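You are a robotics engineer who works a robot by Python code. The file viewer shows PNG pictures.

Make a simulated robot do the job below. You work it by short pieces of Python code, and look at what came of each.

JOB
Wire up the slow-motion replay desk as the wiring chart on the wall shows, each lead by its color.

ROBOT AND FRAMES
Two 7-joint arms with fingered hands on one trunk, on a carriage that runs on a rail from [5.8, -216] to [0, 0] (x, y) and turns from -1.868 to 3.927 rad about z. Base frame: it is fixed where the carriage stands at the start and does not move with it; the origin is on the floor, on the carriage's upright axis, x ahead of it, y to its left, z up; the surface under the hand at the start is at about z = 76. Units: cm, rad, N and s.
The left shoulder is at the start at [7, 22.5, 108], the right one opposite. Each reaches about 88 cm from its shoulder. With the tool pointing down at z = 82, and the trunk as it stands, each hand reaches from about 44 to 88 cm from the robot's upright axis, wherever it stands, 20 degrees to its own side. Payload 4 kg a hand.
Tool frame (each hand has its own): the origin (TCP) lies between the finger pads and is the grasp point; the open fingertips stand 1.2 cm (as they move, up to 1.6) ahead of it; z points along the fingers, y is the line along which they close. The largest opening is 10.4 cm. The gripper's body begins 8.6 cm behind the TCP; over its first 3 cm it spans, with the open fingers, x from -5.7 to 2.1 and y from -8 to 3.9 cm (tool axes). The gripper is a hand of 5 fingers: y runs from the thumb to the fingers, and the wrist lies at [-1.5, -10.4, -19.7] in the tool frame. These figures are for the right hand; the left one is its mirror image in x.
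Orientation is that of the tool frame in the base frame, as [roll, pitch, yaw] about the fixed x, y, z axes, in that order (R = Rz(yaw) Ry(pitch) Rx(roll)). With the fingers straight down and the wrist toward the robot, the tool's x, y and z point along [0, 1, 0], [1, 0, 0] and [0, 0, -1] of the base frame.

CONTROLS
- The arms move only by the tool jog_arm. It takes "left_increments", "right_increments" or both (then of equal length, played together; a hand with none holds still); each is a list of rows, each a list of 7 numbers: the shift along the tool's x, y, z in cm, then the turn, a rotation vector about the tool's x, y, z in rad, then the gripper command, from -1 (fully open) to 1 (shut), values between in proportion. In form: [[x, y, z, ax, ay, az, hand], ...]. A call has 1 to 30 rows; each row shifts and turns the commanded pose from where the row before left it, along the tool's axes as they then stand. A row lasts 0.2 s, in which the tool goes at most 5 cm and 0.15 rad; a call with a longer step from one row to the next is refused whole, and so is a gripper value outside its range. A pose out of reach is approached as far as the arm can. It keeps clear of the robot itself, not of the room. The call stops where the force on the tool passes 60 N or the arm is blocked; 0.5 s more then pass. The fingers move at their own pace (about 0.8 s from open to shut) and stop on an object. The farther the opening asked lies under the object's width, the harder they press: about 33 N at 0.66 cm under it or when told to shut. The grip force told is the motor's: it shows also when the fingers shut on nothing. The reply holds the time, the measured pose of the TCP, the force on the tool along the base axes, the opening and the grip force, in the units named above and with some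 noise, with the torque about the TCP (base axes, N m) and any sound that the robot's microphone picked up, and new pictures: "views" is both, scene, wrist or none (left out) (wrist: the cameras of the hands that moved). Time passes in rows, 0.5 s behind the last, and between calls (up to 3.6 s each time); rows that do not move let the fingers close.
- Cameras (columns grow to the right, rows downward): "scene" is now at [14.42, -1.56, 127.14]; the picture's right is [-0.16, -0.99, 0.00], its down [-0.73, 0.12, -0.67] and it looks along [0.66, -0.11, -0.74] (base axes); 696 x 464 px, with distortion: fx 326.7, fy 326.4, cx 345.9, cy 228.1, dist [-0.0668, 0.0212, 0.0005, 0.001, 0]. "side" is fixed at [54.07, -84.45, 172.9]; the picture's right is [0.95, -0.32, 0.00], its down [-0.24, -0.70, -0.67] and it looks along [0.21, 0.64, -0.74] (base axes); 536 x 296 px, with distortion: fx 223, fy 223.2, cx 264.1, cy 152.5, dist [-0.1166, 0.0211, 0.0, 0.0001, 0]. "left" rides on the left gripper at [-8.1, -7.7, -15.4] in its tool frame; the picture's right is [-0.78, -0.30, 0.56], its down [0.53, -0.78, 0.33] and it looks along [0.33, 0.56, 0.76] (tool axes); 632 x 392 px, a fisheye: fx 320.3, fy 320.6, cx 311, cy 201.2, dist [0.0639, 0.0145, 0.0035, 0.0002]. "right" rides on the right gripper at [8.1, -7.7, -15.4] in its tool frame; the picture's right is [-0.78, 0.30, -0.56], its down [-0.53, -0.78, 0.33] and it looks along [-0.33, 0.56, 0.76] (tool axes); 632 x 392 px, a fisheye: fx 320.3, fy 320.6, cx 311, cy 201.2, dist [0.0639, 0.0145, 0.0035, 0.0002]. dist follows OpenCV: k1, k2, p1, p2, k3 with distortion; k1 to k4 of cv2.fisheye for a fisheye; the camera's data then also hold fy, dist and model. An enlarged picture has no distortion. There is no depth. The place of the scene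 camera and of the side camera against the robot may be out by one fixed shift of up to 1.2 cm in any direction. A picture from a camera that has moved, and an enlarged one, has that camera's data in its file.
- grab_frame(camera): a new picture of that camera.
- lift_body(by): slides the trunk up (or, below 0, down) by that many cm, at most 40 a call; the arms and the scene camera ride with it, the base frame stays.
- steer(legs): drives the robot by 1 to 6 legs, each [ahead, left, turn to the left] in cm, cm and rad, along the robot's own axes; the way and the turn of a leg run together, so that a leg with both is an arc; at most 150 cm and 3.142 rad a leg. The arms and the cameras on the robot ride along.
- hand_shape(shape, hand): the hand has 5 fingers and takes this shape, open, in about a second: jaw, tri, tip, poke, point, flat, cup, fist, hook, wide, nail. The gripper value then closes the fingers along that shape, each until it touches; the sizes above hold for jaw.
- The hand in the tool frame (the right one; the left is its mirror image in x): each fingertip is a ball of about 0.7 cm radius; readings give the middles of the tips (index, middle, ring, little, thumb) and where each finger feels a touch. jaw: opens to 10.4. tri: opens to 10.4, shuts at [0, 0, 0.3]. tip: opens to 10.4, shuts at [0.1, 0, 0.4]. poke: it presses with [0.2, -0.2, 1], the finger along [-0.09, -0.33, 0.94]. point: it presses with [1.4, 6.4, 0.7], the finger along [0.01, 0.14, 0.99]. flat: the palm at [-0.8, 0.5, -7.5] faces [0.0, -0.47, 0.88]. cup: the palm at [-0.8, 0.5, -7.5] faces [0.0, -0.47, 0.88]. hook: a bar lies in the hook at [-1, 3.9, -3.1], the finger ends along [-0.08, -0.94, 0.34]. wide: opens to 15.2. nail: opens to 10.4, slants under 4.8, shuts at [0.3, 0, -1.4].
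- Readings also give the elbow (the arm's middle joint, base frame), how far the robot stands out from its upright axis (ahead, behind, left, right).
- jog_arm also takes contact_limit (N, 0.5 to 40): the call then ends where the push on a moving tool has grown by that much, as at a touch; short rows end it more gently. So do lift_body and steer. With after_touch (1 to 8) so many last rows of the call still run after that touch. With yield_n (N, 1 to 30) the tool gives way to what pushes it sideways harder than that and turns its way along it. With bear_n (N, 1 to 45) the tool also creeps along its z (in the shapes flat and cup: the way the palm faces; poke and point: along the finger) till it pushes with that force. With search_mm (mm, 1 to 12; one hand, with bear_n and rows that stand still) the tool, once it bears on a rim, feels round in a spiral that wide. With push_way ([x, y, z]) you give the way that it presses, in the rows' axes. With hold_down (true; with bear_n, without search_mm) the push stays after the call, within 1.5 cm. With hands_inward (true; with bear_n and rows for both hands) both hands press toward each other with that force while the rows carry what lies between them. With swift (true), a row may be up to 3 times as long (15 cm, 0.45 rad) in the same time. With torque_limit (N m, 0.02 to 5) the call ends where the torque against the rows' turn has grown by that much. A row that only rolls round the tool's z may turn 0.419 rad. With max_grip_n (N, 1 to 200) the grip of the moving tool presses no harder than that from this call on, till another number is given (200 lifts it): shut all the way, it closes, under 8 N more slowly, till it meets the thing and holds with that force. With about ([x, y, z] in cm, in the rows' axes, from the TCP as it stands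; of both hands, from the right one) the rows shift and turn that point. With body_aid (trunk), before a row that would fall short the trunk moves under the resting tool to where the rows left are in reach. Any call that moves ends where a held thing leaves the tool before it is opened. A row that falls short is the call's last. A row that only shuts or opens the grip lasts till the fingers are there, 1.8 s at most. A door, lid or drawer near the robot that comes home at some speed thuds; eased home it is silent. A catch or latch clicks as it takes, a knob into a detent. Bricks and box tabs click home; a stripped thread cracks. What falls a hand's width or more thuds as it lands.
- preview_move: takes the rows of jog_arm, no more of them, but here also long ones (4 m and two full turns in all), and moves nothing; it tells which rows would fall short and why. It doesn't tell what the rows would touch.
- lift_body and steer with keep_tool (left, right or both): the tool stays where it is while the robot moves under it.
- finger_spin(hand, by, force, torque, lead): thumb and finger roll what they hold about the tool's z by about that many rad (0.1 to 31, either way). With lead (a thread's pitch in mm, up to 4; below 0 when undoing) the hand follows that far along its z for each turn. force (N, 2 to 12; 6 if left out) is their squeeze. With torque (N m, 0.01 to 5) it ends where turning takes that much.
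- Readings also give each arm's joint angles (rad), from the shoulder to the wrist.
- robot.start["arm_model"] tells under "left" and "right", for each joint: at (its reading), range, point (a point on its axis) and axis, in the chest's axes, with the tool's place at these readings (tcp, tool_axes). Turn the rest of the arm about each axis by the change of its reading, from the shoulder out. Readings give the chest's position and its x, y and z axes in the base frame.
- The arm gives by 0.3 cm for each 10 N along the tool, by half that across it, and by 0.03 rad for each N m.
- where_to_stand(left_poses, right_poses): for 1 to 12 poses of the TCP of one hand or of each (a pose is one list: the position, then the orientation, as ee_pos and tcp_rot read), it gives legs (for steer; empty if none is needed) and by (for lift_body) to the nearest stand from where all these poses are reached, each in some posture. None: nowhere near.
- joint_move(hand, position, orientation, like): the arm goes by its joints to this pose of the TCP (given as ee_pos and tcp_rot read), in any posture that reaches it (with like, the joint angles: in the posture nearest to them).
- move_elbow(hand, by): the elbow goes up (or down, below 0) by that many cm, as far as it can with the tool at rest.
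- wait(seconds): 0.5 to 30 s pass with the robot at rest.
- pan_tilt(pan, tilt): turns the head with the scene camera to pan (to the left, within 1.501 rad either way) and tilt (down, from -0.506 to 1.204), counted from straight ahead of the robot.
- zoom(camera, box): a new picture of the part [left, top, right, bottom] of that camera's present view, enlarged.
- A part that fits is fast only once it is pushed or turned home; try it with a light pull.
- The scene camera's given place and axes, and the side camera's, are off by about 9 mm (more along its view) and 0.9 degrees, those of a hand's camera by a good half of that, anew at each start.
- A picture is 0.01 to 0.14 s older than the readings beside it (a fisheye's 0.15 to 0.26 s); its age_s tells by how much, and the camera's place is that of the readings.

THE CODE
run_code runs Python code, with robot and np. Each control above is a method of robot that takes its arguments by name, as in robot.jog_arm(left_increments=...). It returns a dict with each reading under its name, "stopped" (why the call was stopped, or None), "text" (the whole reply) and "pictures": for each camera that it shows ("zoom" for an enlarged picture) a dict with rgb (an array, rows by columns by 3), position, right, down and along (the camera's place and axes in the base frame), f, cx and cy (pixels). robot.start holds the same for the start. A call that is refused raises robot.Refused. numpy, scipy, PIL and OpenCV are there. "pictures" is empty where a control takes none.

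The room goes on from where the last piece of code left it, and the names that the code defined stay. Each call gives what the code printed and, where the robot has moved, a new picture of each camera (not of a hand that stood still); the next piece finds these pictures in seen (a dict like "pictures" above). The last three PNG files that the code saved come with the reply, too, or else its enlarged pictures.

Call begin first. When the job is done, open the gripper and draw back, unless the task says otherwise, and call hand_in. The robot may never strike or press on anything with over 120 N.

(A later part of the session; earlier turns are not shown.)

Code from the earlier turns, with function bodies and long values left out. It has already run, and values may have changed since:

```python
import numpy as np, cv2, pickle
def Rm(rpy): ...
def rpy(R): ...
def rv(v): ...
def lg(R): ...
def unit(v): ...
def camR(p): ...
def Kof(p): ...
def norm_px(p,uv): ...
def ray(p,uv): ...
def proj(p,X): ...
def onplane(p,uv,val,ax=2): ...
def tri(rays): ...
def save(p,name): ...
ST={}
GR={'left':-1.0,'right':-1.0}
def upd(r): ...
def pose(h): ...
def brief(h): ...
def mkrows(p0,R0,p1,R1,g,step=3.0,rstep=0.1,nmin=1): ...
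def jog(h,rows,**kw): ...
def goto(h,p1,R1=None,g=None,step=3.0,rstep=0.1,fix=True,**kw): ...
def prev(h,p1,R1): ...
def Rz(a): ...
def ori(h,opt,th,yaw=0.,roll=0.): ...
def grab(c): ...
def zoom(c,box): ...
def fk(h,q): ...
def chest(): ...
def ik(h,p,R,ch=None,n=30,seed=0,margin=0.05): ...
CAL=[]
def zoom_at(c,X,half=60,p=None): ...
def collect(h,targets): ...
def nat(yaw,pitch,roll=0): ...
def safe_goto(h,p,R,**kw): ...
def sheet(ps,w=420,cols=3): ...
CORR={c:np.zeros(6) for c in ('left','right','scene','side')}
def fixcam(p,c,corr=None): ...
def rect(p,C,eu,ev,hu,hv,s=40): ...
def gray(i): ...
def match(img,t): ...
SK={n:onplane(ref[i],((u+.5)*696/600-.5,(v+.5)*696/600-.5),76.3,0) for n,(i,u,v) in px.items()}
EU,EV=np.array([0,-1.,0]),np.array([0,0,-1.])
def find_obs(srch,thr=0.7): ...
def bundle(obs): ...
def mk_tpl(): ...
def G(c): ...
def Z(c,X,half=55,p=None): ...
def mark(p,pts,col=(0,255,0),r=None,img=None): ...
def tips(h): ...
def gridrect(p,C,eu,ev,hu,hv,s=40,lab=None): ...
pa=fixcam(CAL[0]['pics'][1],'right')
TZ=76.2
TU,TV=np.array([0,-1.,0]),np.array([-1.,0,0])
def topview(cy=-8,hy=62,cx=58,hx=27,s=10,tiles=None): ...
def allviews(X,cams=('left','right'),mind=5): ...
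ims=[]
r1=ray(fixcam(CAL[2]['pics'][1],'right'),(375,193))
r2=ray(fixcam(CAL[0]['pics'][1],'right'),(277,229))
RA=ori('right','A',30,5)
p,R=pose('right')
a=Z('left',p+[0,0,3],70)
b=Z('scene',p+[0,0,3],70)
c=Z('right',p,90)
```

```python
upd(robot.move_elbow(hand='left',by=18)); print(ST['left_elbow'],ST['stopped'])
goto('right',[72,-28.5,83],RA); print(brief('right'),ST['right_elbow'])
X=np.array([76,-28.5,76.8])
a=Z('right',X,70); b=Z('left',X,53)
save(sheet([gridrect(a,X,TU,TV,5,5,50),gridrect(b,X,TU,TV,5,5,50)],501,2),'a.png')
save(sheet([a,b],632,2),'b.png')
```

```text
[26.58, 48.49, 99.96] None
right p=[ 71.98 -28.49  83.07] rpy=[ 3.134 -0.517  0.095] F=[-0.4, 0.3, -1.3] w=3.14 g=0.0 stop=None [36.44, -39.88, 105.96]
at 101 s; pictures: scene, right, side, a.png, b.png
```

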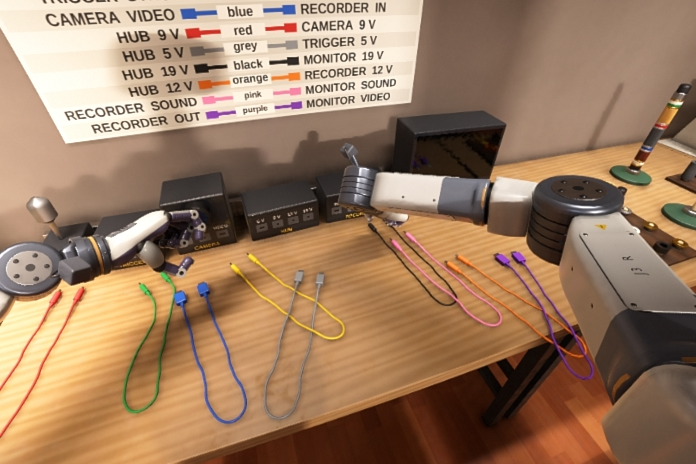

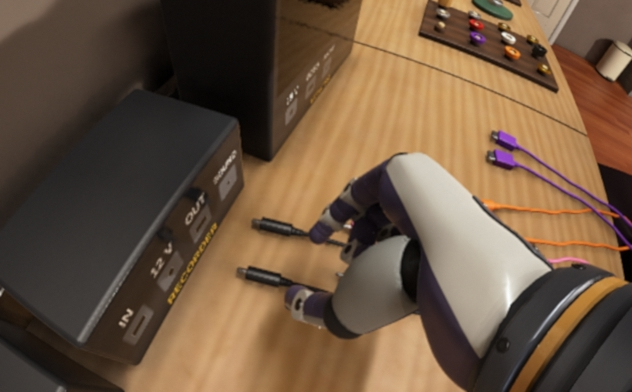

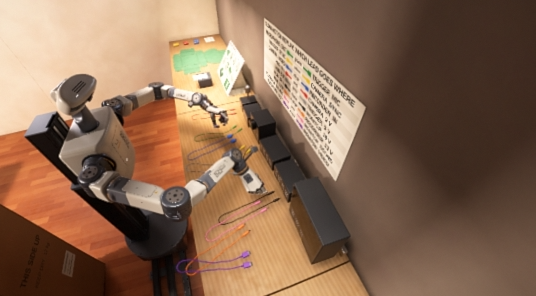

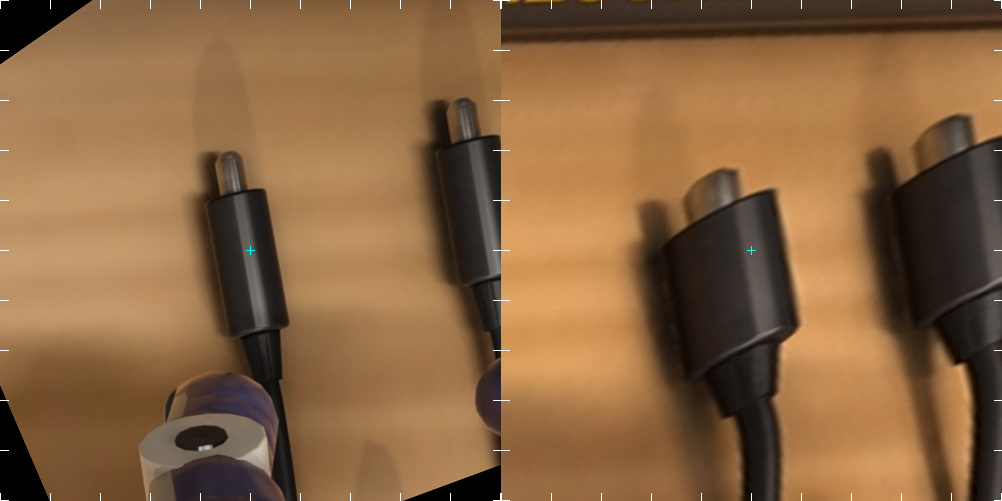

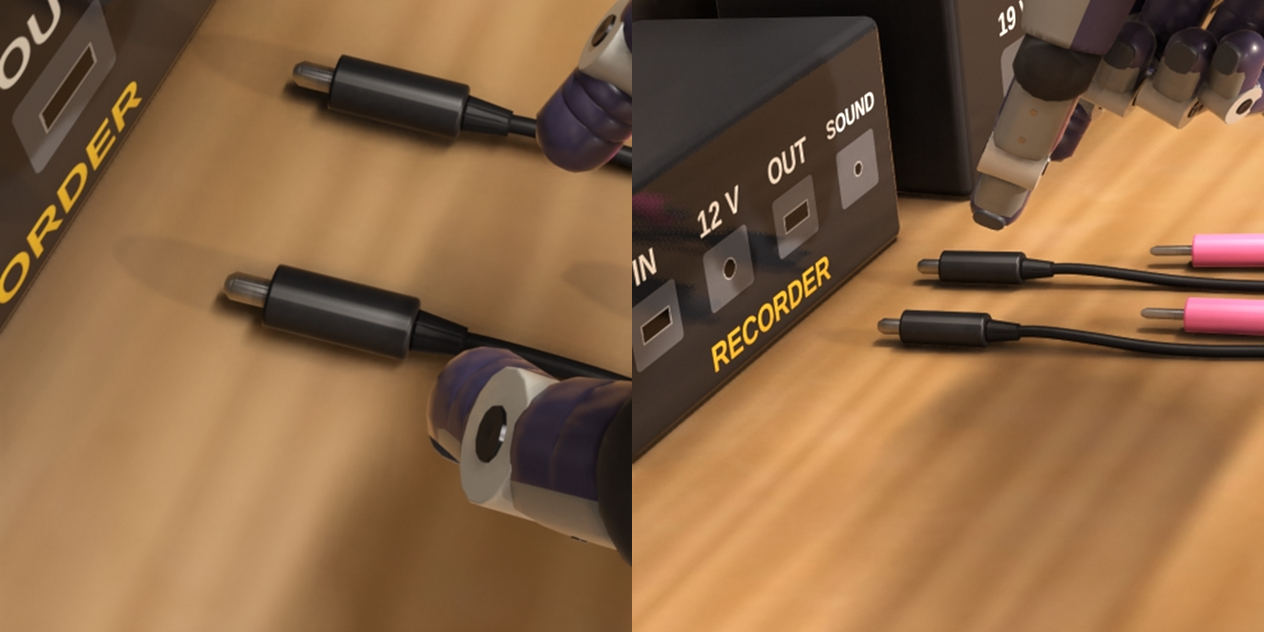

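```python
RA=ori('right','A',30,9)
P=np.array([75.42,-28.48,79.0])
goto('right',P+[0,0,2],RA); goto('right',P,RA)
p,R=pose('right')
r=jog('right',mkrows(p,R,p-[0,0,2.6],R,0.4,step=0.15),contact_limit=2.5)
print(r['text'])
print(np.array(tips('right')))
a=Z('right',X,60); b=Z('left',X,53)
save(sheet([a,b],632,2),'b.png')
```

```text
clock: 106.8
left_ee_pos: [60.0, 10.1, 92.0]
left_tcp_rot: [2.536, 0.437, 0.699]
left_wrist_force: [-1.0, 0.4, 0.7]
left_moment: [0.03, -0.03, 0.03]
left_gripper_width: 3.12
left_grip_force: 0.2
left_shape: nail
left_fingertips: [[-0.22, 2.36, -1.42], [0.84, -0.35, -4.7], [2.48, -0.69, -5.5], [3.54, -0.81, -6.33], [-0.17, -2.27, -1.51]]
left_joint angles: [1.124, 0.944, -1.197, 1.733, 2.004, -0.429, -0.26]
left_elbow: [26.45, 48.99, 99.64]
right_ee_pos: [75.54, -28.54, 77.34]
right_tcp_rot: [-3.137, -0.519, 0.16]
right_wrist_force: [0.7, -0.1, 1.0]
right_moment: [0.05, 0.0, 0.05]
right_gripper_width: 3.21
right_grip_force: 0.0
right_shape: tip
right_fingertips: [[-0.01, 2.21, 0.42], [-0.9, -0.34, -4.64], [-2.48, -0.68, -5.52], [-3.63, -0.9, -6.19], [-0.09, -2.4, 0.3]]
right_touch: [-, -, -, -, [-0.51, -2.66, 1.13]]
right_joint angles: [1.398, 0.501, -1.733, 1.136, -2.443, 1.307, -0.661]
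right_elbow: [37.27, -36.84, 102.81]
right joints allow a turn about the tool's z of: [1.047, -0.873]
trunk travel left (down, up): [-57.8, 36.2]
robot x, y, heading: [0.06, 0.06, -0.001]
stands out: [77.0, 22.8, 56.5, 238.3]
chest position: [0.02, 0.11, 108.35]
chest axes: [[1.0, 0.0, 0.0002], [0.0, 1.0, -0.0001], [-0.0002, 0.0001, 1.0]]
head pan, tilt: [-0.298, 0.7]
stopped in row 14 (right hand): the force on the tool changed by as much as was asked; the commanded pose now lies on the row's line, as far along as the tool got
[[ 76.094 -30.687  76.962]
 [ 72.445 -28.717  80.924]
 [ 70.605 -28.673  80.906]
 [ 69.256 -28.671  80.918]
 [ 75.222 -26.159  77.044]]
at 107 s; pictures: scene, right, side, b.png
```

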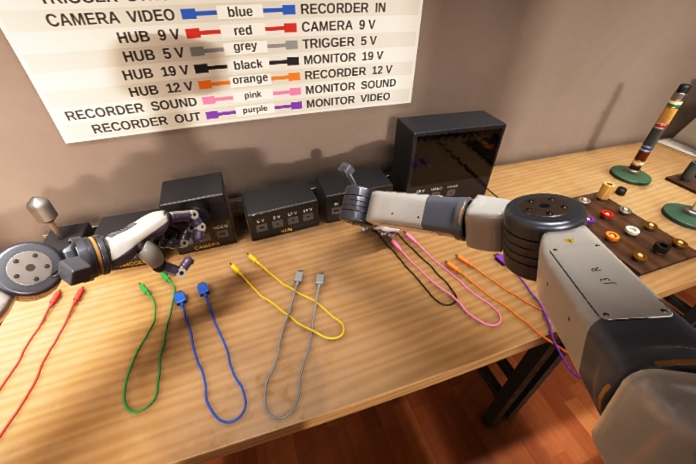

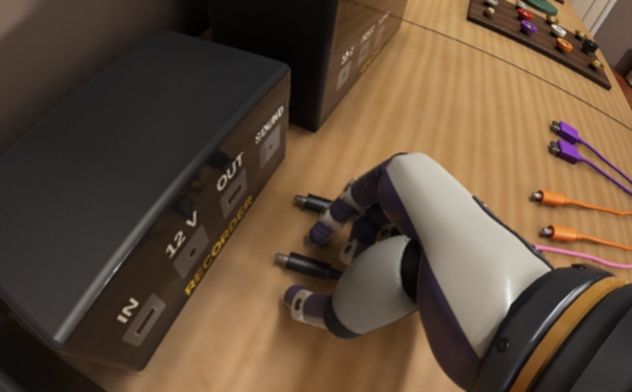

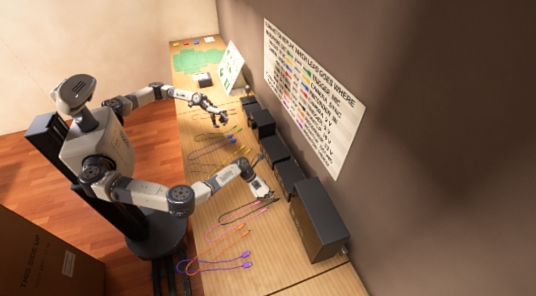

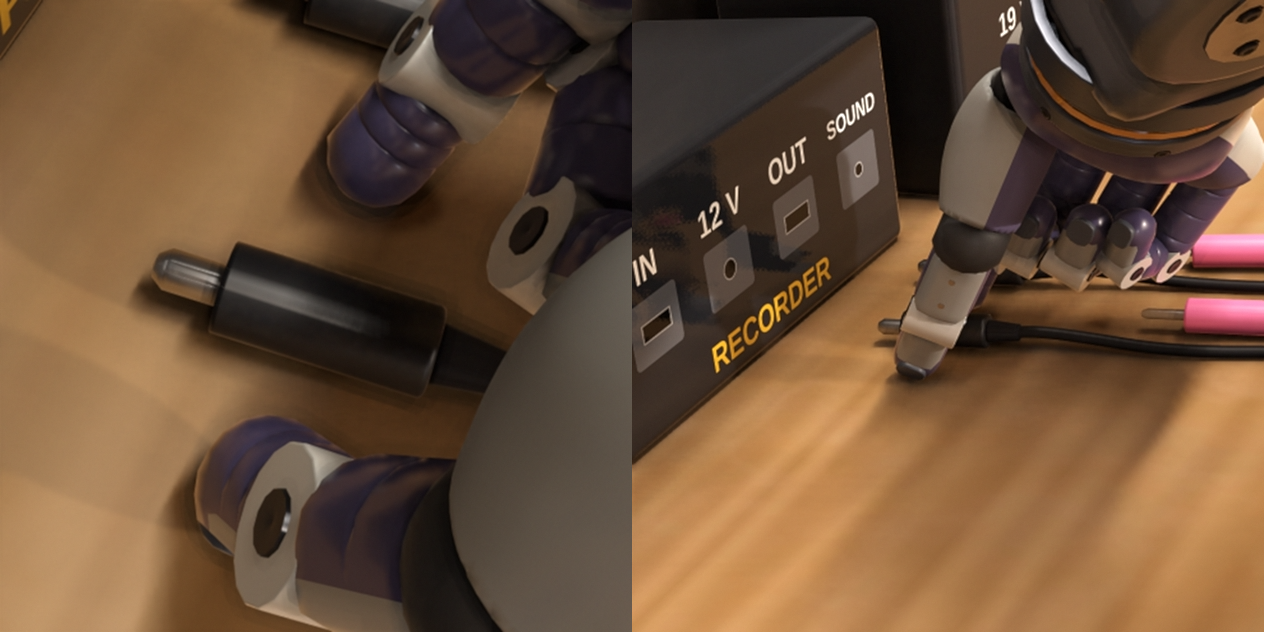

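```python
TZ=76.12
p,R=pose('right')
jog('right',[[0,0,0,0,0,0,0.4],list(R.T@[0,0,0.1])+[0,0,0,0.4],list(R.T@[-0.3,0,0])+[0,0,0,0.4],list(R.T@[0,0,-0.08])+[0,0,0,0.4]])
print(brief('right'))
r=jog('right',[[0,0,0,0,0,0,1.0]],max_grip_n=10)
print(brief('right'),ST['right_fingertips'][0],ST['right_fingertips'][4],ST.get('right_touch'))
a0=Z('right',pose('right')[0],60)
p,R=pose('right')
jog('right',mkrows(p,R,p+[-0.5,0,2.0],R,1.0,step=0.5))
print(brief('right'),ST['right_fingertips'][0],ST['right_fingertips'][4],ST.get('right_touch'))
goto('right',p+[-2.5,0,4.5],R,step=1)
print(brief('right'),ST['right_fingertips'][0],ST['right_fingertips'][4],ST.get('right_touch'))
a=Z('right',pose('right')[0],60); b=Z('left',pose('right')[0],53)
save(sheet([a0,a,b],500,3),'b.png')
```

```text
right p=[ 75.1  -28.54  77.36] rpy=[-3.137 -0.519  0.16 ] F=[-0.6, 0.5, 1.3] w=3.18 g=0.1 stop=None
right p=[ 75.14 -28.54  77.32] rpy=[-3.139 -0.519  0.161] F=[0.7, 1.1, 1.0] w=0.93 g=4.6 stop=None [0.05, 1.11, 0.34] [-0.08, -1.04, 0.28] [[0.02, 0.66, 0.49], None, None, None, [-0.09, -0.52, 0.5]]
right p=[ 74.69 -28.47  79.17] rpy=[-3.139 -0.519  0.161] F=[-0.4, -0.1, 0.1] w=0.97 g=4.1 stop=None [0.05, 1.11, 0.34] [-0.08, -1.04, 0.28] [[-0.07, 0.57, 0.48], None, None, None, [-0.1, -0.37, 0.43]]
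right p=[ 72.6  -28.66  81.83] rpy=[-3.139 -0.519  0.161] F=[-0.2, 0.1, -1.6] w=0.97 g=4.5 stop=None [0.05, 1.11, 0.34] [-0.08, -1.04, 0.28] [[0.02, 0.62, 0.49], None, None, None, [-0.11, -0.39, 0.47]]
at 113 s; pictures: scene, right, side, b.png
```

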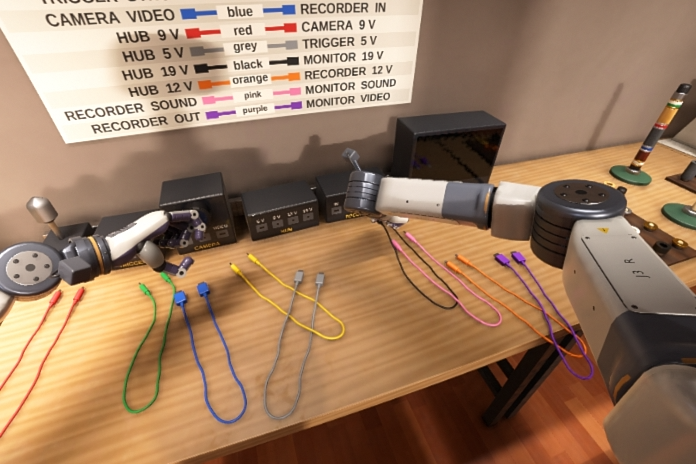

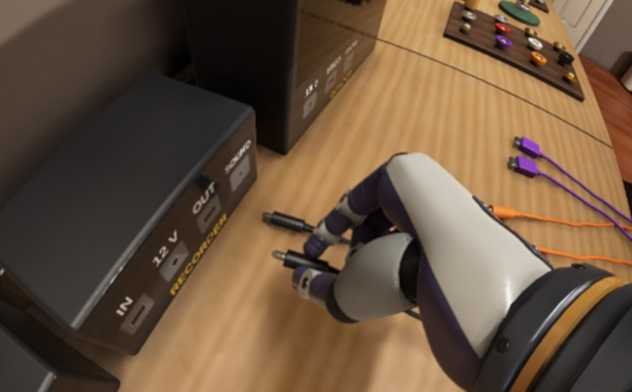

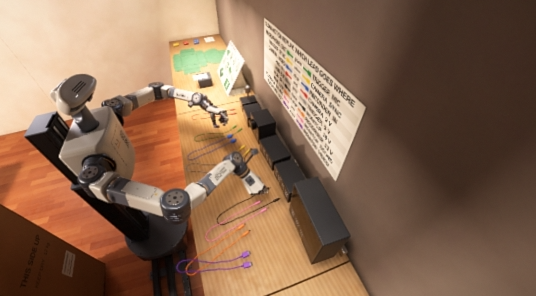

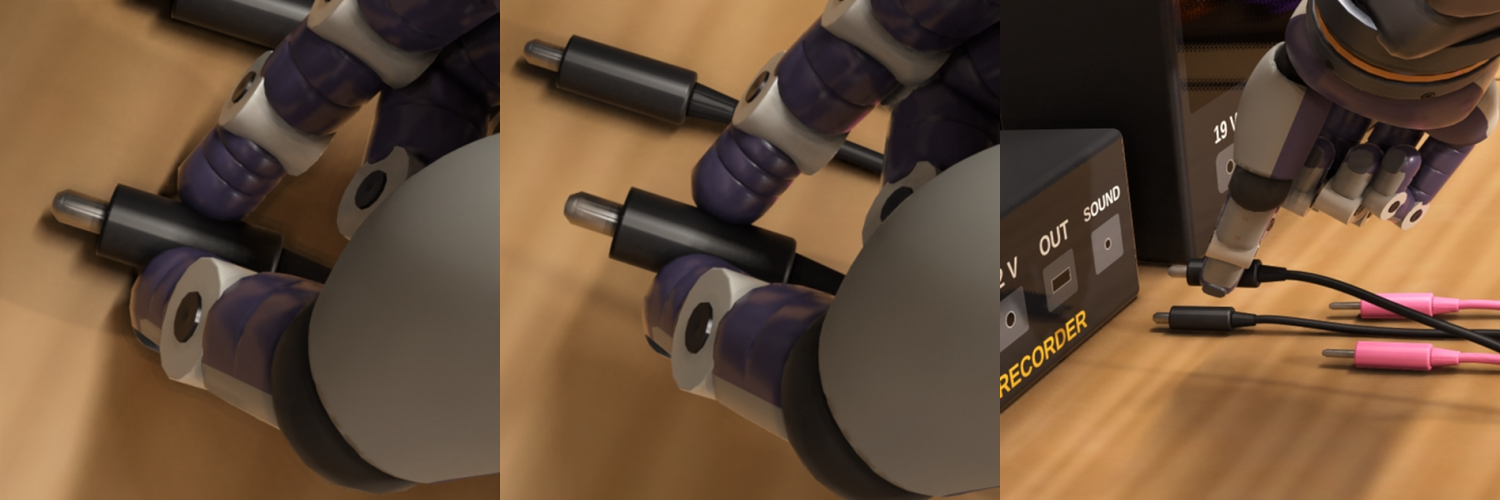

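```python
def fing(h): return f"{ST[h+'_fingertips'][0]} {ST[h+'_fingertips'][4]} touch={[t for t in (ST.get(h+'_touch') or [])]}"
r=jog('right',[[0,0,0,0,0,0,1.0]]*3,max_grip_n=20)
print(brief('right'),fing('right'))
r=jog('right',[[0,0,0,0,0,0,1.0]]*3,max_grip_n=200)
print(brief('right'),fing('right'))
print(r['text'].split('head pan')[1])
a=Z('right',pose('right')[0],60)
save(a,'b.png')
```

```text
right p=[ 72.59 -28.65  81.81] rpy=[-3.139 -0.519  0.161] F=[-0.4, 0.2, 0.4] w=0.77 g=8.9 stop=None [0.11, 1.04, 0.44] [0.1, -0.87, 0.22] touch=[[0.02, 0.59, 0.55], None, None, None, [0.0, -0.39, 0.56]]
right p=[ 72.59 -28.65  81.82] rpy=[-3.139 -0.519  0.161] F=[0.5, -0.5, -0.1] w=0.02 g=16.5 stop=stopped in row 3 (right hand): the held thing left the tool; the commanded pose is now the measured one [0.16, 0.59, 0.39] [-0.02, -0.58, 0.34] touch=[[0.02, 0.59, 0.55], None, None, None, [0.0, -0.39, 0.56]]
, tilt: [-0.298, 0.7]
stopped in row 3 (right hand): the held thing left the tool; the commanded pose is now the measured one
at 115 s; pictures: scene, right, side, b.png
```

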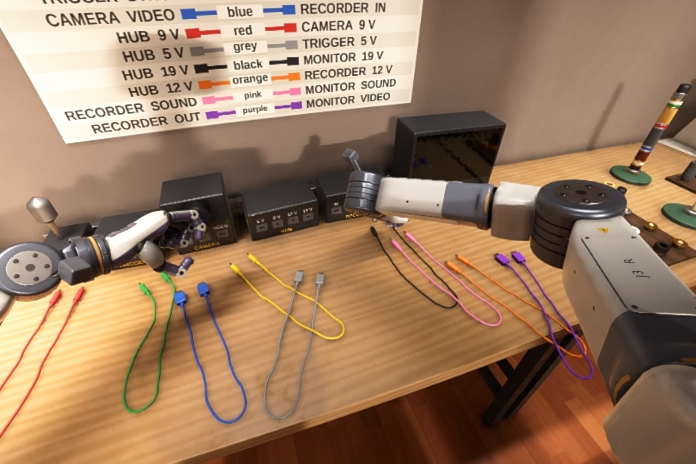

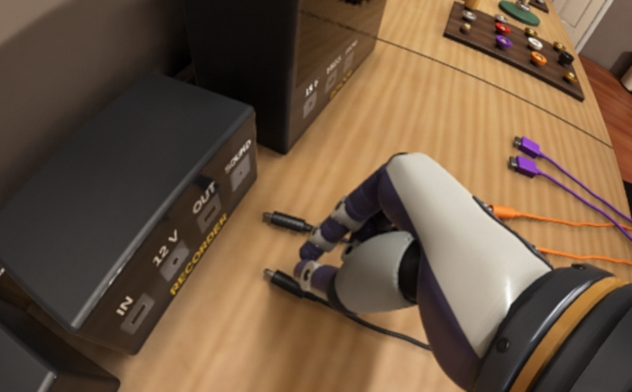

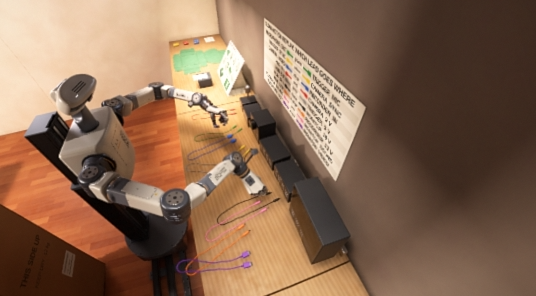

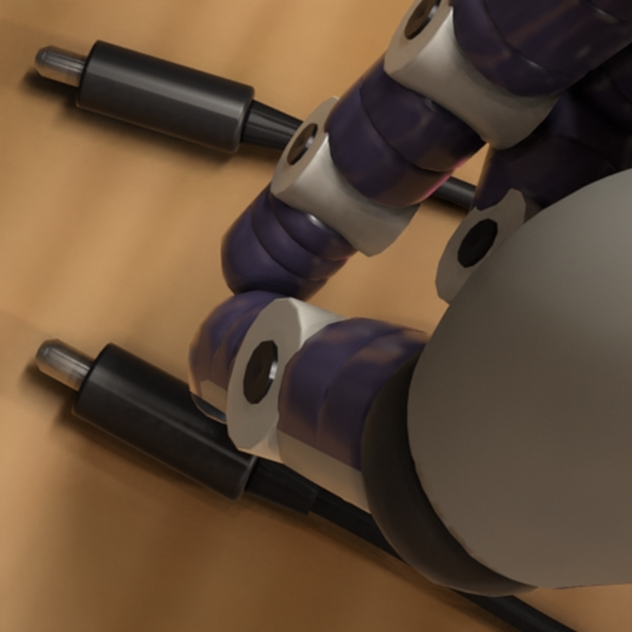

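```python
LOG=['black plug squirted from pinch at full grip, dropped ~5cm on bench']
jog('right',[[0,0,0,0,0,0,0.4]])
goto('right',[70,-27,83],RA)
def look(h,X,half=5,s=50):
    X=np.array(X,float); a=Z(h,X,75)
    global LK; LK=(X,half,s,a)
    return gridrect(a,X,TU,TV,half,half,s)
def lkpt(u,v):
    X,half,s,a=LK; return X+TU*(u-half*s)/s+TV*(v-half*s)/s
save(look('right',[74,-27,76.7]),'a.png')
```

```text
at 117 s; pictures: scene, right, side, a.png
```

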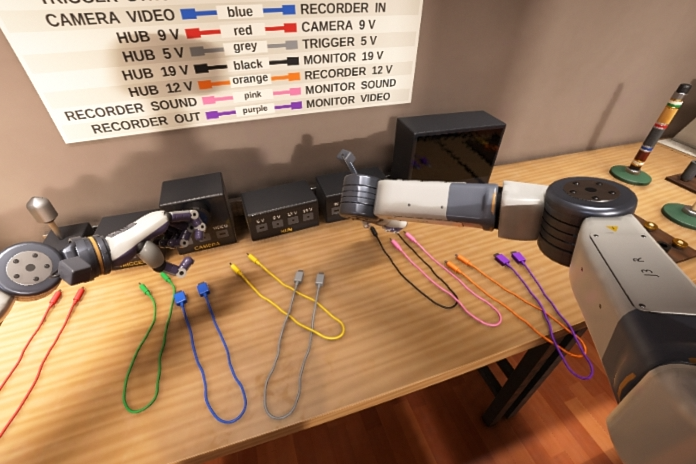

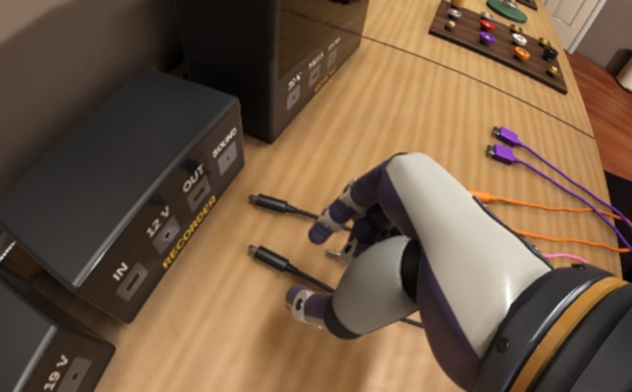

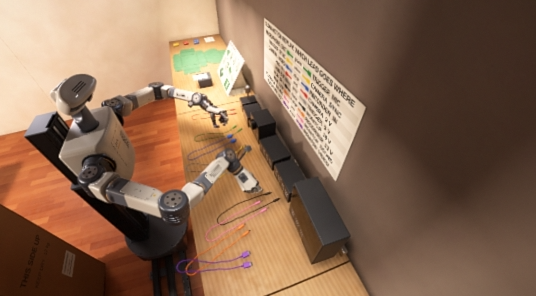

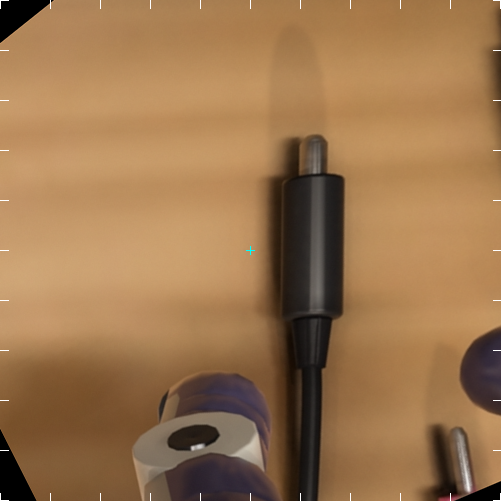

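```python
def rel(h,d,g=None,step=0.5,**kw):
    p,R=pose(h); return jog(h,mkrows(p,R,p+np.array(d,float),R,GR[h] if g is None else g,step=step),**kw)
def still(n,g): return [[0,0,0,0,0,0,g]]*n
def approach(h,F,B,back=1.75,th=30,g=0.5,roll=0,lat=0):
    d=unit((F-B)*[1,1,0]); yaw=np.degrees(np.arctan2(d[1],d[0])); R=ori(h,'A',th,yaw,roll)
    P=F-d*back+lat*np.array([-d[1],d[0],0]); P[2]=78.0
    goto(h,P+[0,0,2.5],R,g=g,fix=False); goto(h,P,R,step=1.0)
    return P,R,yaw
P,R,yaw=approach('right',lkpt(313.5,177),lkpt(312,317),back=1.85)
print(yaw,brief('right'))
rel('right',[0,0,-1.2],step=0.12,contact_limit=2.5); print(brief('right'),fing('right'))
dn=list(R.T@[0,0,-1.])
r=jog('right',still(5,0.5),bear_n=8,push_way=dn); print(brief('right'),fing('right'))
r=jog('right',still(8,1.0),bear_n=5,push_way=dn,max_grip_n=10); print(brief('right'),fing('right'))
print(np.array(tips('right'))[[0,4]])
rel('right',[0,0,1.0],step=0.3); print(brief('right'),fing('right'))
a=Z('right',pose('right')[0],55); b=Z('left',pose('right')[0],53)
save(sheet([a,b],632,2),'b.png')
```

```text
-0.613859863109352 right p=[ 73.53 -28.13  78.12] rpy=[-3.141 -0.528 -0.009] F=[-0.5, 1.2, 0.0] w=2.42 g=0.0 stop=None
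right p=[ 73.48 -28.16  77.21] rpy=[-3.141 -0.528 -0.009] F=[0.5, 0.1, 0.8] w=2.57 g=0.1 stop=stopped in row 10 (right hand): the force on the tool changed by as much as was asked; the commanded pose now lies on the row's line, as far along as the tool got [0.0, 1.91, 0.4] [0.01, -2.15, 0.32] touch=[[0.02, 0.59, 0.55], None, None, None, [0.0, -0.39, 0.56]]
right p=[ 73.45 -28.11  77.32] rpy=[-3.136 -0.532 -0.008] F=[-2.7, 1.0, 7.7] w=2.63 g=0.2 stop=None [0.06, 1.96, 0.25] [0.11, -1.91, 0.36] touch=[None, None, None, None, [-0.55, -2.18, 1.25]]
right p=[ 73.54 -28.15  77.17] rpy=[ 3.141 -0.531 -0.01 ] F=[0.1, 0.7, 4.3] w=0.74 g=9.6 stop=None [0.13, 1.01, 0.41] [0.08, -0.96, 0.3] touch=[[-0.05, 0.59, 0.5], None, None, None, [-0.06, -0.68, 0.51]]
[[ 73.849 -29.163  76.883]
 [ 73.771 -27.192  76.951]]
right p=[ 73.48 -28.28  77.87] rpy=[ 3.141 -0.529 -0.009] F=[-0.2, -0.3, -0.6] w=0.81 g=4.7 stop=None [0.05, 1.1, 0.37] [0.08, -0.96, 0.3] touch=[[0.02, 0.6, 0.52], None, None, None, [-0.09, -0.54, 0.43]]
at 127 s; pictures: scene, right, side, b.png
```

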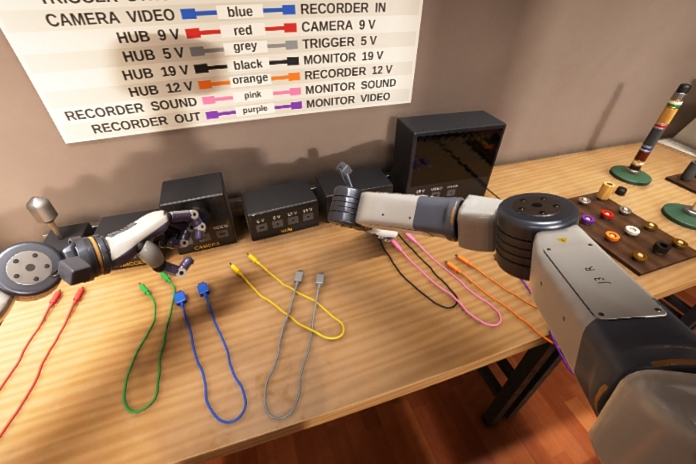

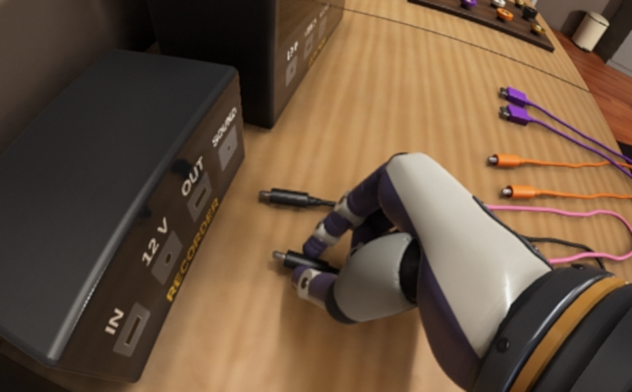

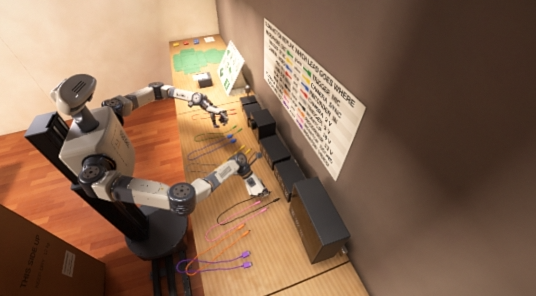

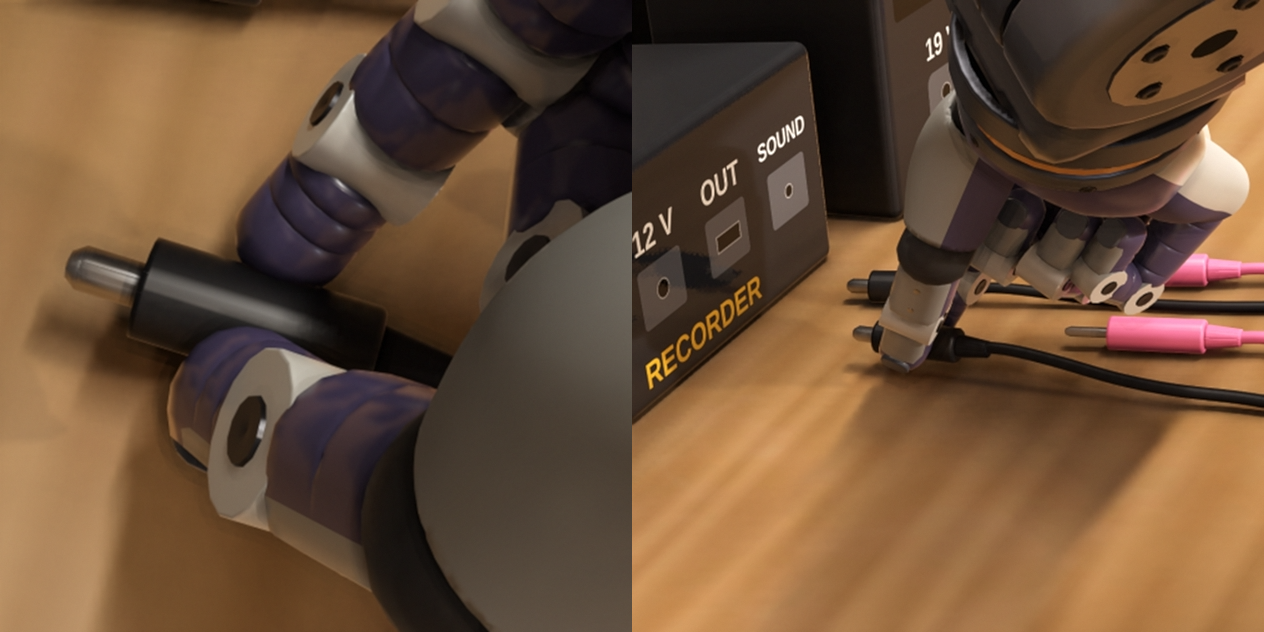

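```python
YAW={'mic':0.,'trg':-1.15,'cam':3.56,'hub':5.4,'rec':1.2,'mon':-1.2}
def axis(n):
    a=np.radians(YAW[n[:3]]); return np.array([np.cos(a),np.sin(a),0]),np.array([-np.sin(a),np.cos(a),0])
# clean templates of the socket plates, hole centred
def plate(n,s=40,hu=1.5,hv=1.3):
    H,W=2*int(hv*s)+1,2*int(hu*s)+1; k=4
    im=np.full((H*k,W*k),35,np.float32); c=np.array([W*k/2-.5,H*k/2-.5]); q=s*k
    def box(a,b,v): cv2.rectangle(im,tuple(np.round(c-[a*q,b*q]).astype(int).tolist()),tuple(np.round(c+[a*q,b*q]).astype(int).tolist()),v,-1)
    box(1.35,1.1,80)
    t=KIND[n]
    if t in('jack','dc'):
        r={'jack':.225,'dc':.325}[t]; cc=tuple(np.round(c).astype(int).tolist())
        cv2.circle(im,cc,int((r+.07)*q),130,-1); cv2.circle(im,cc,int(r*q),20,-1)
    else:
        a={'usb':.66,'hdmi':.76}[t]; box(a+.07,.28+.07,130); box(a,.28,20)
    return cv2.GaussianBlur(cv2.resize(im,(W,H),interpolation=cv2.INTER_AREA),(0,0),1.2)
KIND={n:('usb' if n.endswith('_5') else 'hdmi' if n in('cam_vid','rec_in','rec_out','mon_vid') else 'dc' if n.split('_')[1] in('9','12','19') else 'jack') for n in SK}
def sock_obs(p,n,srch=0.6):
    a,l=axis(n); H,W=p['rgb'].shape[:2]; u,v=proj(p,SK[n])[0]
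    if not(10<u<W-10 and 10<v<H-10) or (SK[n]-p['position'])@p['along']<2 or (SK[n]-p['position'])@a<1: return 0,None
    s,dx,dy=match(gray(rect(p,SK[n],-l,EV,1.5+srch,1.3+srch)),plate(n))
    return s,SK[n]-l*dx/40+EV*dy/40
# re-centre the sockets on their holes with the stored views
obs=[]
for k,c in enumerate(CAL):
    for n in SK:
        best=None
        for p0 in c['pics'][1:]:
            p=fixcam(p0,c['cam']); s,X=sock_obs(p,n)
            if s>0.7 and (best is None or s>best[0]): best=(s,p0,proj(p,X)[0])
        if best: obs.append((k,n,best[1],best[2],best[0]))
old={n:SK[n].copy() for n in SK}
e,sd=bundle(obs); print(len(obs),np.percentile(e,[50,90,100]),CORR)
print({n:SK[n].round(2).tolist() for n in SK})
a,l=axis('hub_19')
goto('right',pose('right')[0]+[-1,0,3],step=1,fix=False)
Rh=ori('right','A',24,YAW['hub'])
goto('right',SK['hub_19']-a*4.5+[0,0,0.3],Rh,step=1.2,rstep=0.05); print(brief('right'),fing('right'))
def localfix(p,n):
    ws=[]
    for m in SK:
        if m[:3]!=n[:3]: continue
        s,X=sock_obs(p,m)
        if s>0.7: ws.append((m,s,np.cross(unit(X-p['position']),unit(SK[m]-p['position']))))
    if not ws: print('no socket seen'); return p
    w=np.average([x[2] for x in ws],axis=0,weights=[(3 if x[0]==n else 1)*(x[1]-.6) for x in ws])
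    print('  local',[(m,round(s,2),(x*1000).round(1).tolist()) for m,s,x in ws])
    q=dict(p); q['right'],q['down'],q['along']=(rv(w)@camR(p)).T; return q
SV={}
def sview(c,n,key=None,half=None,s=80):
    a,l=axis(n); C=SK[n]-a*2.5
    p=localfix(Z(c,SK[n]-a*1.5,half or (58 if c=='scene' else 60)),n)
    d=unit(C-p['position']); ev=unit(np.cross(d,-a)); eu=-a
    if ev[2]>0: ev,eu=-ev,-eu
    im=rect(p,C,eu,ev,4,2,s); H,W=im.shape[:2]; ov=im.copy()
    for x in range(0,W,16): cv2.line(ov,(x,H//2),(x+5,H//2),(0,255,255),1)
    u0=int(W//2+(a@eu)*2.5*s); cv2.line(ov,(u0,H//2-12),(u0,H//2+12),(0,255,255),1)
    for y in range(0,H,20): cv2.line(ov,(0,y),(6,y),(255,255,255),1)
    SV[key or c]=(p,C,eu,ev,s); return ov
def svray(key,u,v):
    p,C,eu,ev,s=SV[key]; X=C+eu*(u-4*s)/s+ev*(v-2*s)/s; return p['position'],unit(X-p['position'])
save(np.vstack([sview('right','hub_19'),sview('left','hub_19')]),'a.png')
```

```text
217 [1.015 2.487 3.795] {'left': array([-0.013, -0.749, -0.242, -0.001, -0.022, -0.002]), 'right': array([-0.23 , -0.264, -1.157,  0.002,  0.001,  0.002]), 'scene': array([-0.414, -0.082, -2.05 ,  0.023, -0.001, -0.009]), 'side': array([0., 0., 0., 0., 0., 0.])}
{'mic_out': [78.45, 43.88, 79.9], 'trg_mic': [77.99, 33.81, 79.87], 'trg_sync': [77.92, 29.8, 79.88], 'trg_5': [77.82, 25.82, 79.9], 'cam_sync': [79.23, 17.13, 79.88], 'cam_9': [79.48, 12.95, 79.86], 'cam_vid': [79.7, 8.75, 79.87], 'hub_5': [79.31, -0.75, 79.91], 'hub_9': [79.69, -4.72, 79.94], 'hub_12': [80.07, -8.68, 79.95], 'hub_19': [80.44, -12.64, 79.97], 'rec_in': [81.03, -20.36, 79.96], 'rec_12': [81.13, -24.71, 79.99], 'rec_out': [81.21, -29.08, 80.01], 'rec_snd': [81.3, -33.43, 80.07], 'mon_19': [80.34, -44.1, 80.08], 'mon_vid': [80.24, -49.06, 80.07], 'mon_snd': [80.13, -54.02, 80.13]}
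right p=[ 75.98 -13.25  80.18] rpy=[ 3.14  -0.42   0.091] F=[-0.4, 0.3, 0.4] w=0.81 g=4.4 stop=None [0.05, 1.1, 0.37] [0.08, -0.96, 0.3] touch=[[0.02, 0.61, 0.55], None, None, None, [0.04, -0.5, 0.49]]
no socket seen
  local [('hub_12', 0.96, [-1.9, -0.3, -2.2]), ('hub_19', 0.94, [-1.6, -0.2, -2.1])]
at 132 s; pictures: scene, right, side, a.png
```

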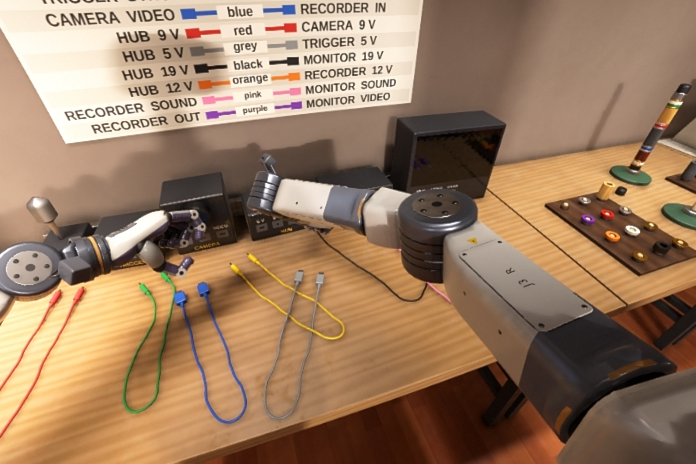

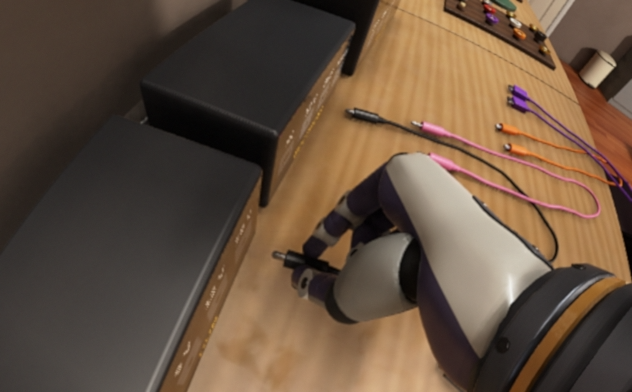

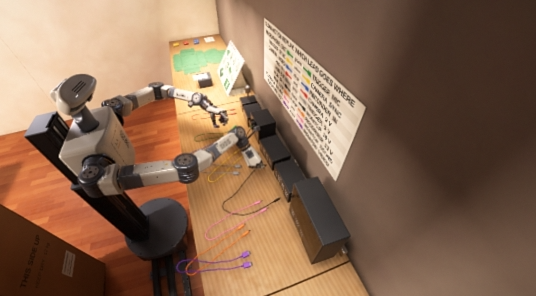

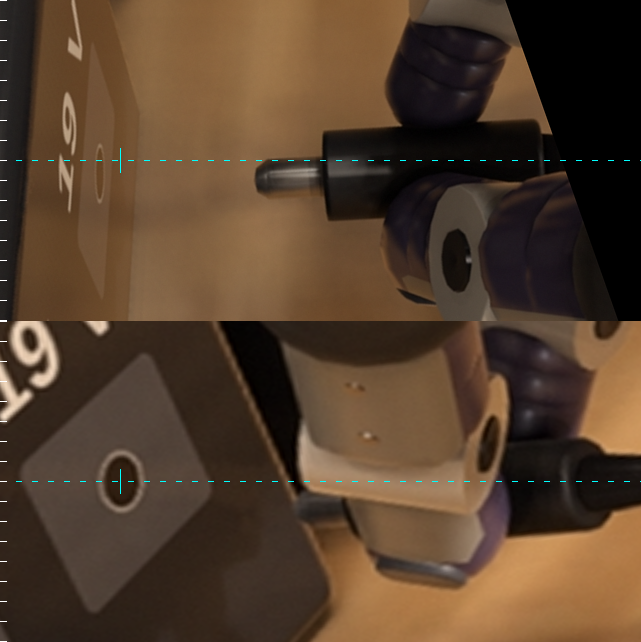

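```python
def campose(h,p,R):
    s=1 if h=='right' else -1
    return p+R@np.array([8.1*s,-7.7,-15.4]), R@np.array([-.33*s,.56,.76])
Rl=nat(-62,40,-28); pl=np.array([68,20,96.])
print(campose('left',pl,Rl), unit(SK['hub_19']-campose('left',pl,Rl)[0]))
print(safe_goto('left',pl,Rl),brief('left'),ST['left_elbow'],brief('right'))
save(np.vstack([sview('right','hub_19'),sview('left','hub_19')]),'a.png')
```

```text
(array([ 57.107,  32.1  , 105.849]), array([ 0.596, -0.722, -0.351])) [ 0.412 -0.789 -0.456]
True left p=[68.1  20.02 95.96] rpy=[2.449 0.485 0.495] F=[0.3, 0.1, 0.3] w=3.12 g=0.0 stop=None [31.23, 44.3, 98.96] right p=[ 75.99 -13.26  80.2 ] rpy=[ 3.14  -0.42   0.092] F=[0.4, -0.3, -0.2] w=0.81 g=4.7 stop=None
no socket seen
no socket seen
at 134 s; pictures: scene, left, side, a.png
```

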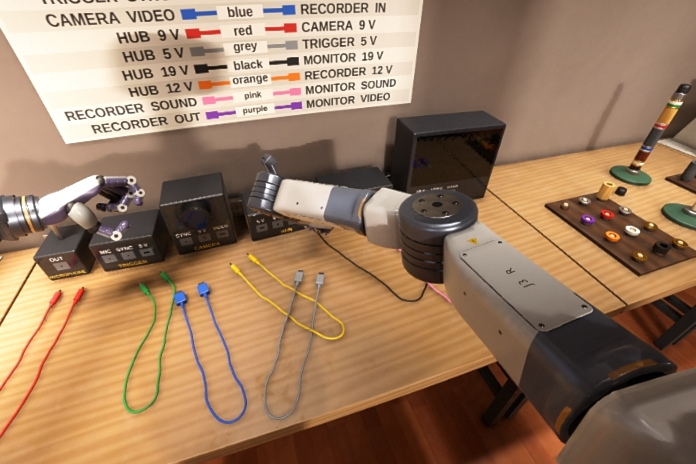

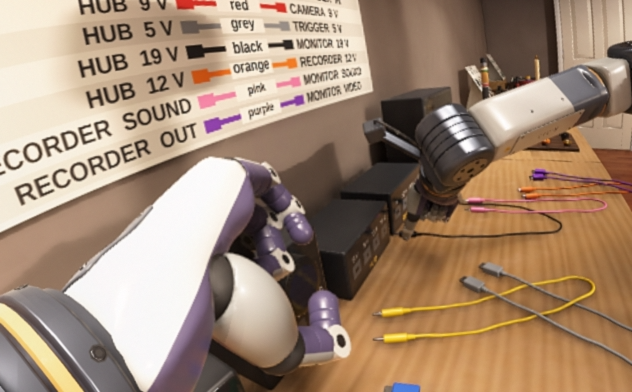

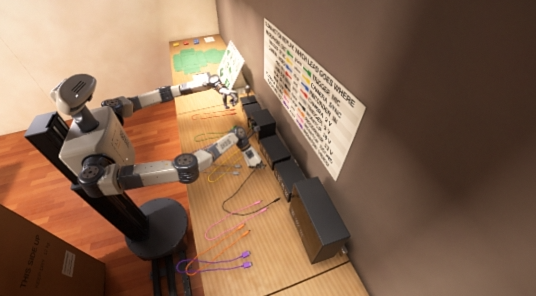

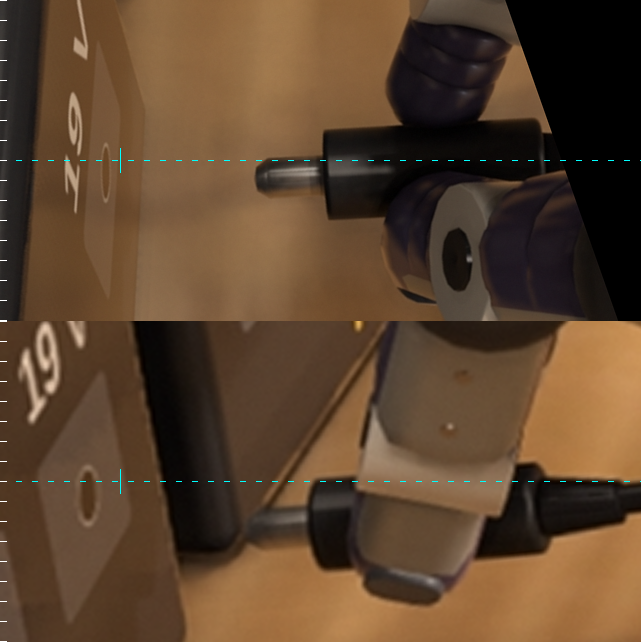

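```python
def solve(n,marks):
    # marks: {key:(hole,tip,rear)} in the sview crops -> tip and unit direction of plug (base frame, anchored on the socket)
    a,l=axis(n); N=[];T=[]
    for k,(h,t,b) in marks.items():
        o,dh=svray(k,*h); w=np.cross(dh,unit(SK[n]-o)); Rc=rv(w)
        dt=Rc@svray(k,*t)[1]; db=Rc@svray(k,*b)[1]; N.append(unit(np.cross(dt,db))); T.append((o,dt))
    d=unit(np.cross(N[0],N[1])); d*=np.sign(d@a)
    # tip: across from the two planes, along from the rays
    X,res=tri(T)
    A=np.array([N[0],N[1],a]); X=np.linalg.solve(A,[N[0]@T[0][0],N[1]@T[1][0],a@X])
    e=X-SK[n]
    print(f"tip along {e@a:.2f} left {e@l:.2f} up {e[2]:.2f} | yaw {np.degrees(np.arcsin(d@l)):.1f} pitch {np.degrees(np.arcsin(d[2])):.1f} res {np.round(res,2)}")
    return X,d
def align(h,n,X,d,gap=0.5,turn=True):
    a,l=axis(n); p,R=pose(h)
    Rc=rv(np.cross(d,a)) if turn else np.eye(3)
    p1=SK[n]-a*gap-Rc@(X-p)
    global TIPT; TIPT=R.T@(X-p); print('tip in tool',TIPT,'dir',R.T@d)
    goto(h,p1,Rc@R,step=0.6,rstep=0.04); print(brief(h))
X,d=solve('hub_19',{'right':((106,173),(257,177),(541,164)),'left':((88,175),(245,206),(625,180))})
align('right','hub_19',X,d,0.6)
save(np.vstack([sview('right','hub_19'),sview('left','hub_19')]),'a.png')
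```

```text
tip along -1.84 left -0.18 up -0.55 | yaw 1.2 pitch -3.8 res [0.02 0.02]
tip in tool [ 2.101 -0.032  1.802] dir [ 0.884 -0.023  0.467]
right p=[ 77.22 -12.91  80.56] rpy=[-3.141 -0.488  0.072] F=[-0.2, 0.7, -0.2] w=0.85 g=4.3 stop=None
no socket seen
  local [('hub_5', 0.94, [2.9, 1.1, 1.1]), ('hub_9', 0.93, [2.7, 1.0, 0.9]), ('hub_12', 0.92, [2.9, 1.1, 0.7]), ('hub_19', 0.83, [2.8, 1.1, 0.6])]
at 135 s; pictures: scene, right, side, a.png
```

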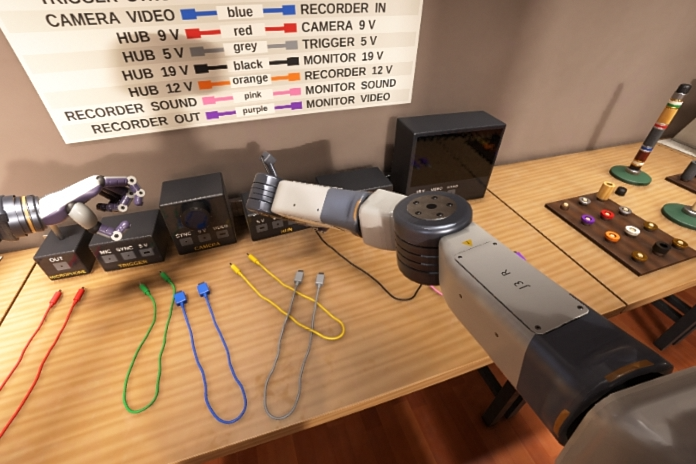

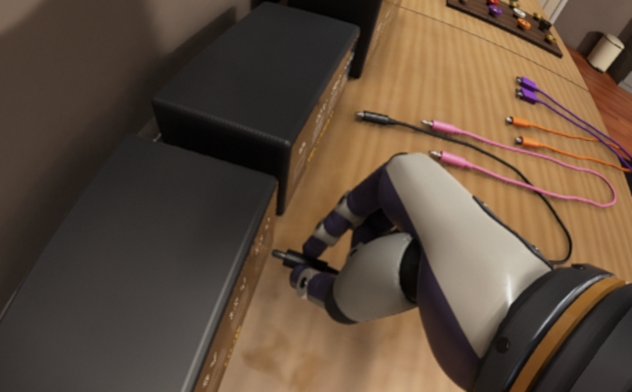

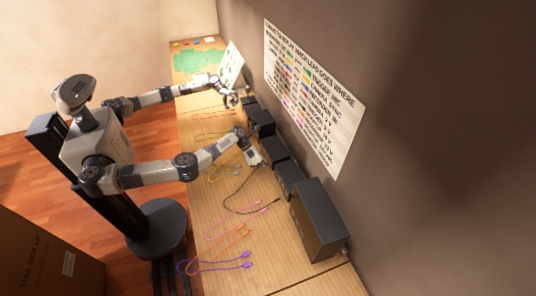

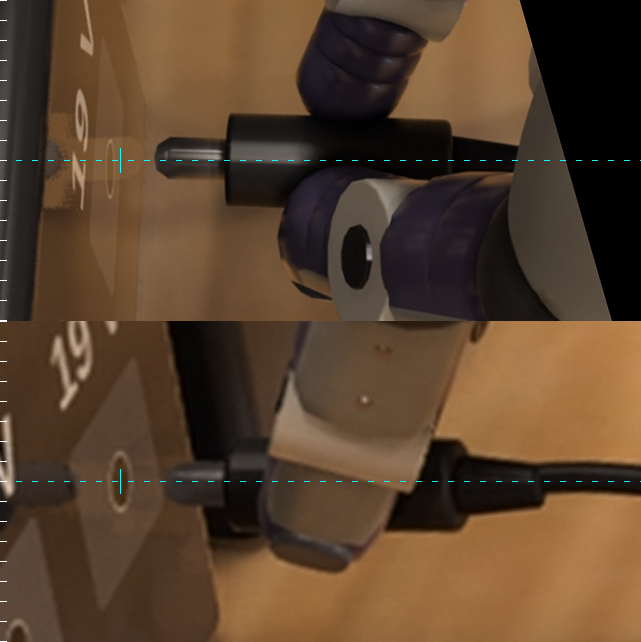

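```python
X,d=solve('hub_19',{'right':((110,168),(155,157),(452,163)),'left':((120,160),(165,162),(545,160))})
a,l=axis('hub_19'); e=X-SK['hub_19']
p0,R=pose('right')
rel('right',-(e-a*(e@a))+a*0.2); print(brief('right'))
def depth(h,n,X,p0): 
    a,l=axis(n); e=X+pose(h)[0]-p0-SK[n]; return f"along {e@a:.2f} left {e@l:.2f} up {e[2]:.2f}"
r=rel('right',a*1.4,step=0.08,contact_limit=3.5); print(brief('right'),depth('right','hub_19',X,p0),fing('right')); print(r['text'].split('head pan')[1])
save(np.vstack([sview('right','hub_19'),sview('left','hub_19')]),'a.png')
```

```text
tip along -0.51 left -0.22 up -0.15 | yaw -1.9 pitch -1.5 res [0.03 0.03]
right p=[ 77.27 -12.87  80.76] rpy=[-3.141 -0.488  0.07 ] F=[1.2, 0.7, -1.2] w=0.85 g=4.4 stop=None
right p=[ 77.87 -12.79  80.72] rpy=[-3.141 -0.488  0.072] F=[-0.1, -0.5, -0.1] w=0.0 g=6.0 stop=stopped in row 8 (right hand): the held thing left the tool; the commanded pose is now the measured one along 0.15 left -0.16 up 0.01 [0.21, 0.64, 0.49] [-0.01, -0.59, 0.44] touch=[[-0.02, 0.59, 0.52], None, None, None, [0.15, -0.48, 0.37]]
, tilt: [-0.298, 0.7]
stopped in row 8 (right hand): the held thing left the tool; the commanded pose is now the measured one
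no socket seen
  local [('hub_5', 0.94, [2.4, 1.1, 0.7]), ('hub_9', 0.85, [2.2, 1.0, 0.5]), ('hub_12', 0.8, [2.6, 1.2, 0.4]), ('hub_19', 0.86, [2.5, 1.1, 0.2])]
at 138 s; pictures: scene, right, side, a.png
```

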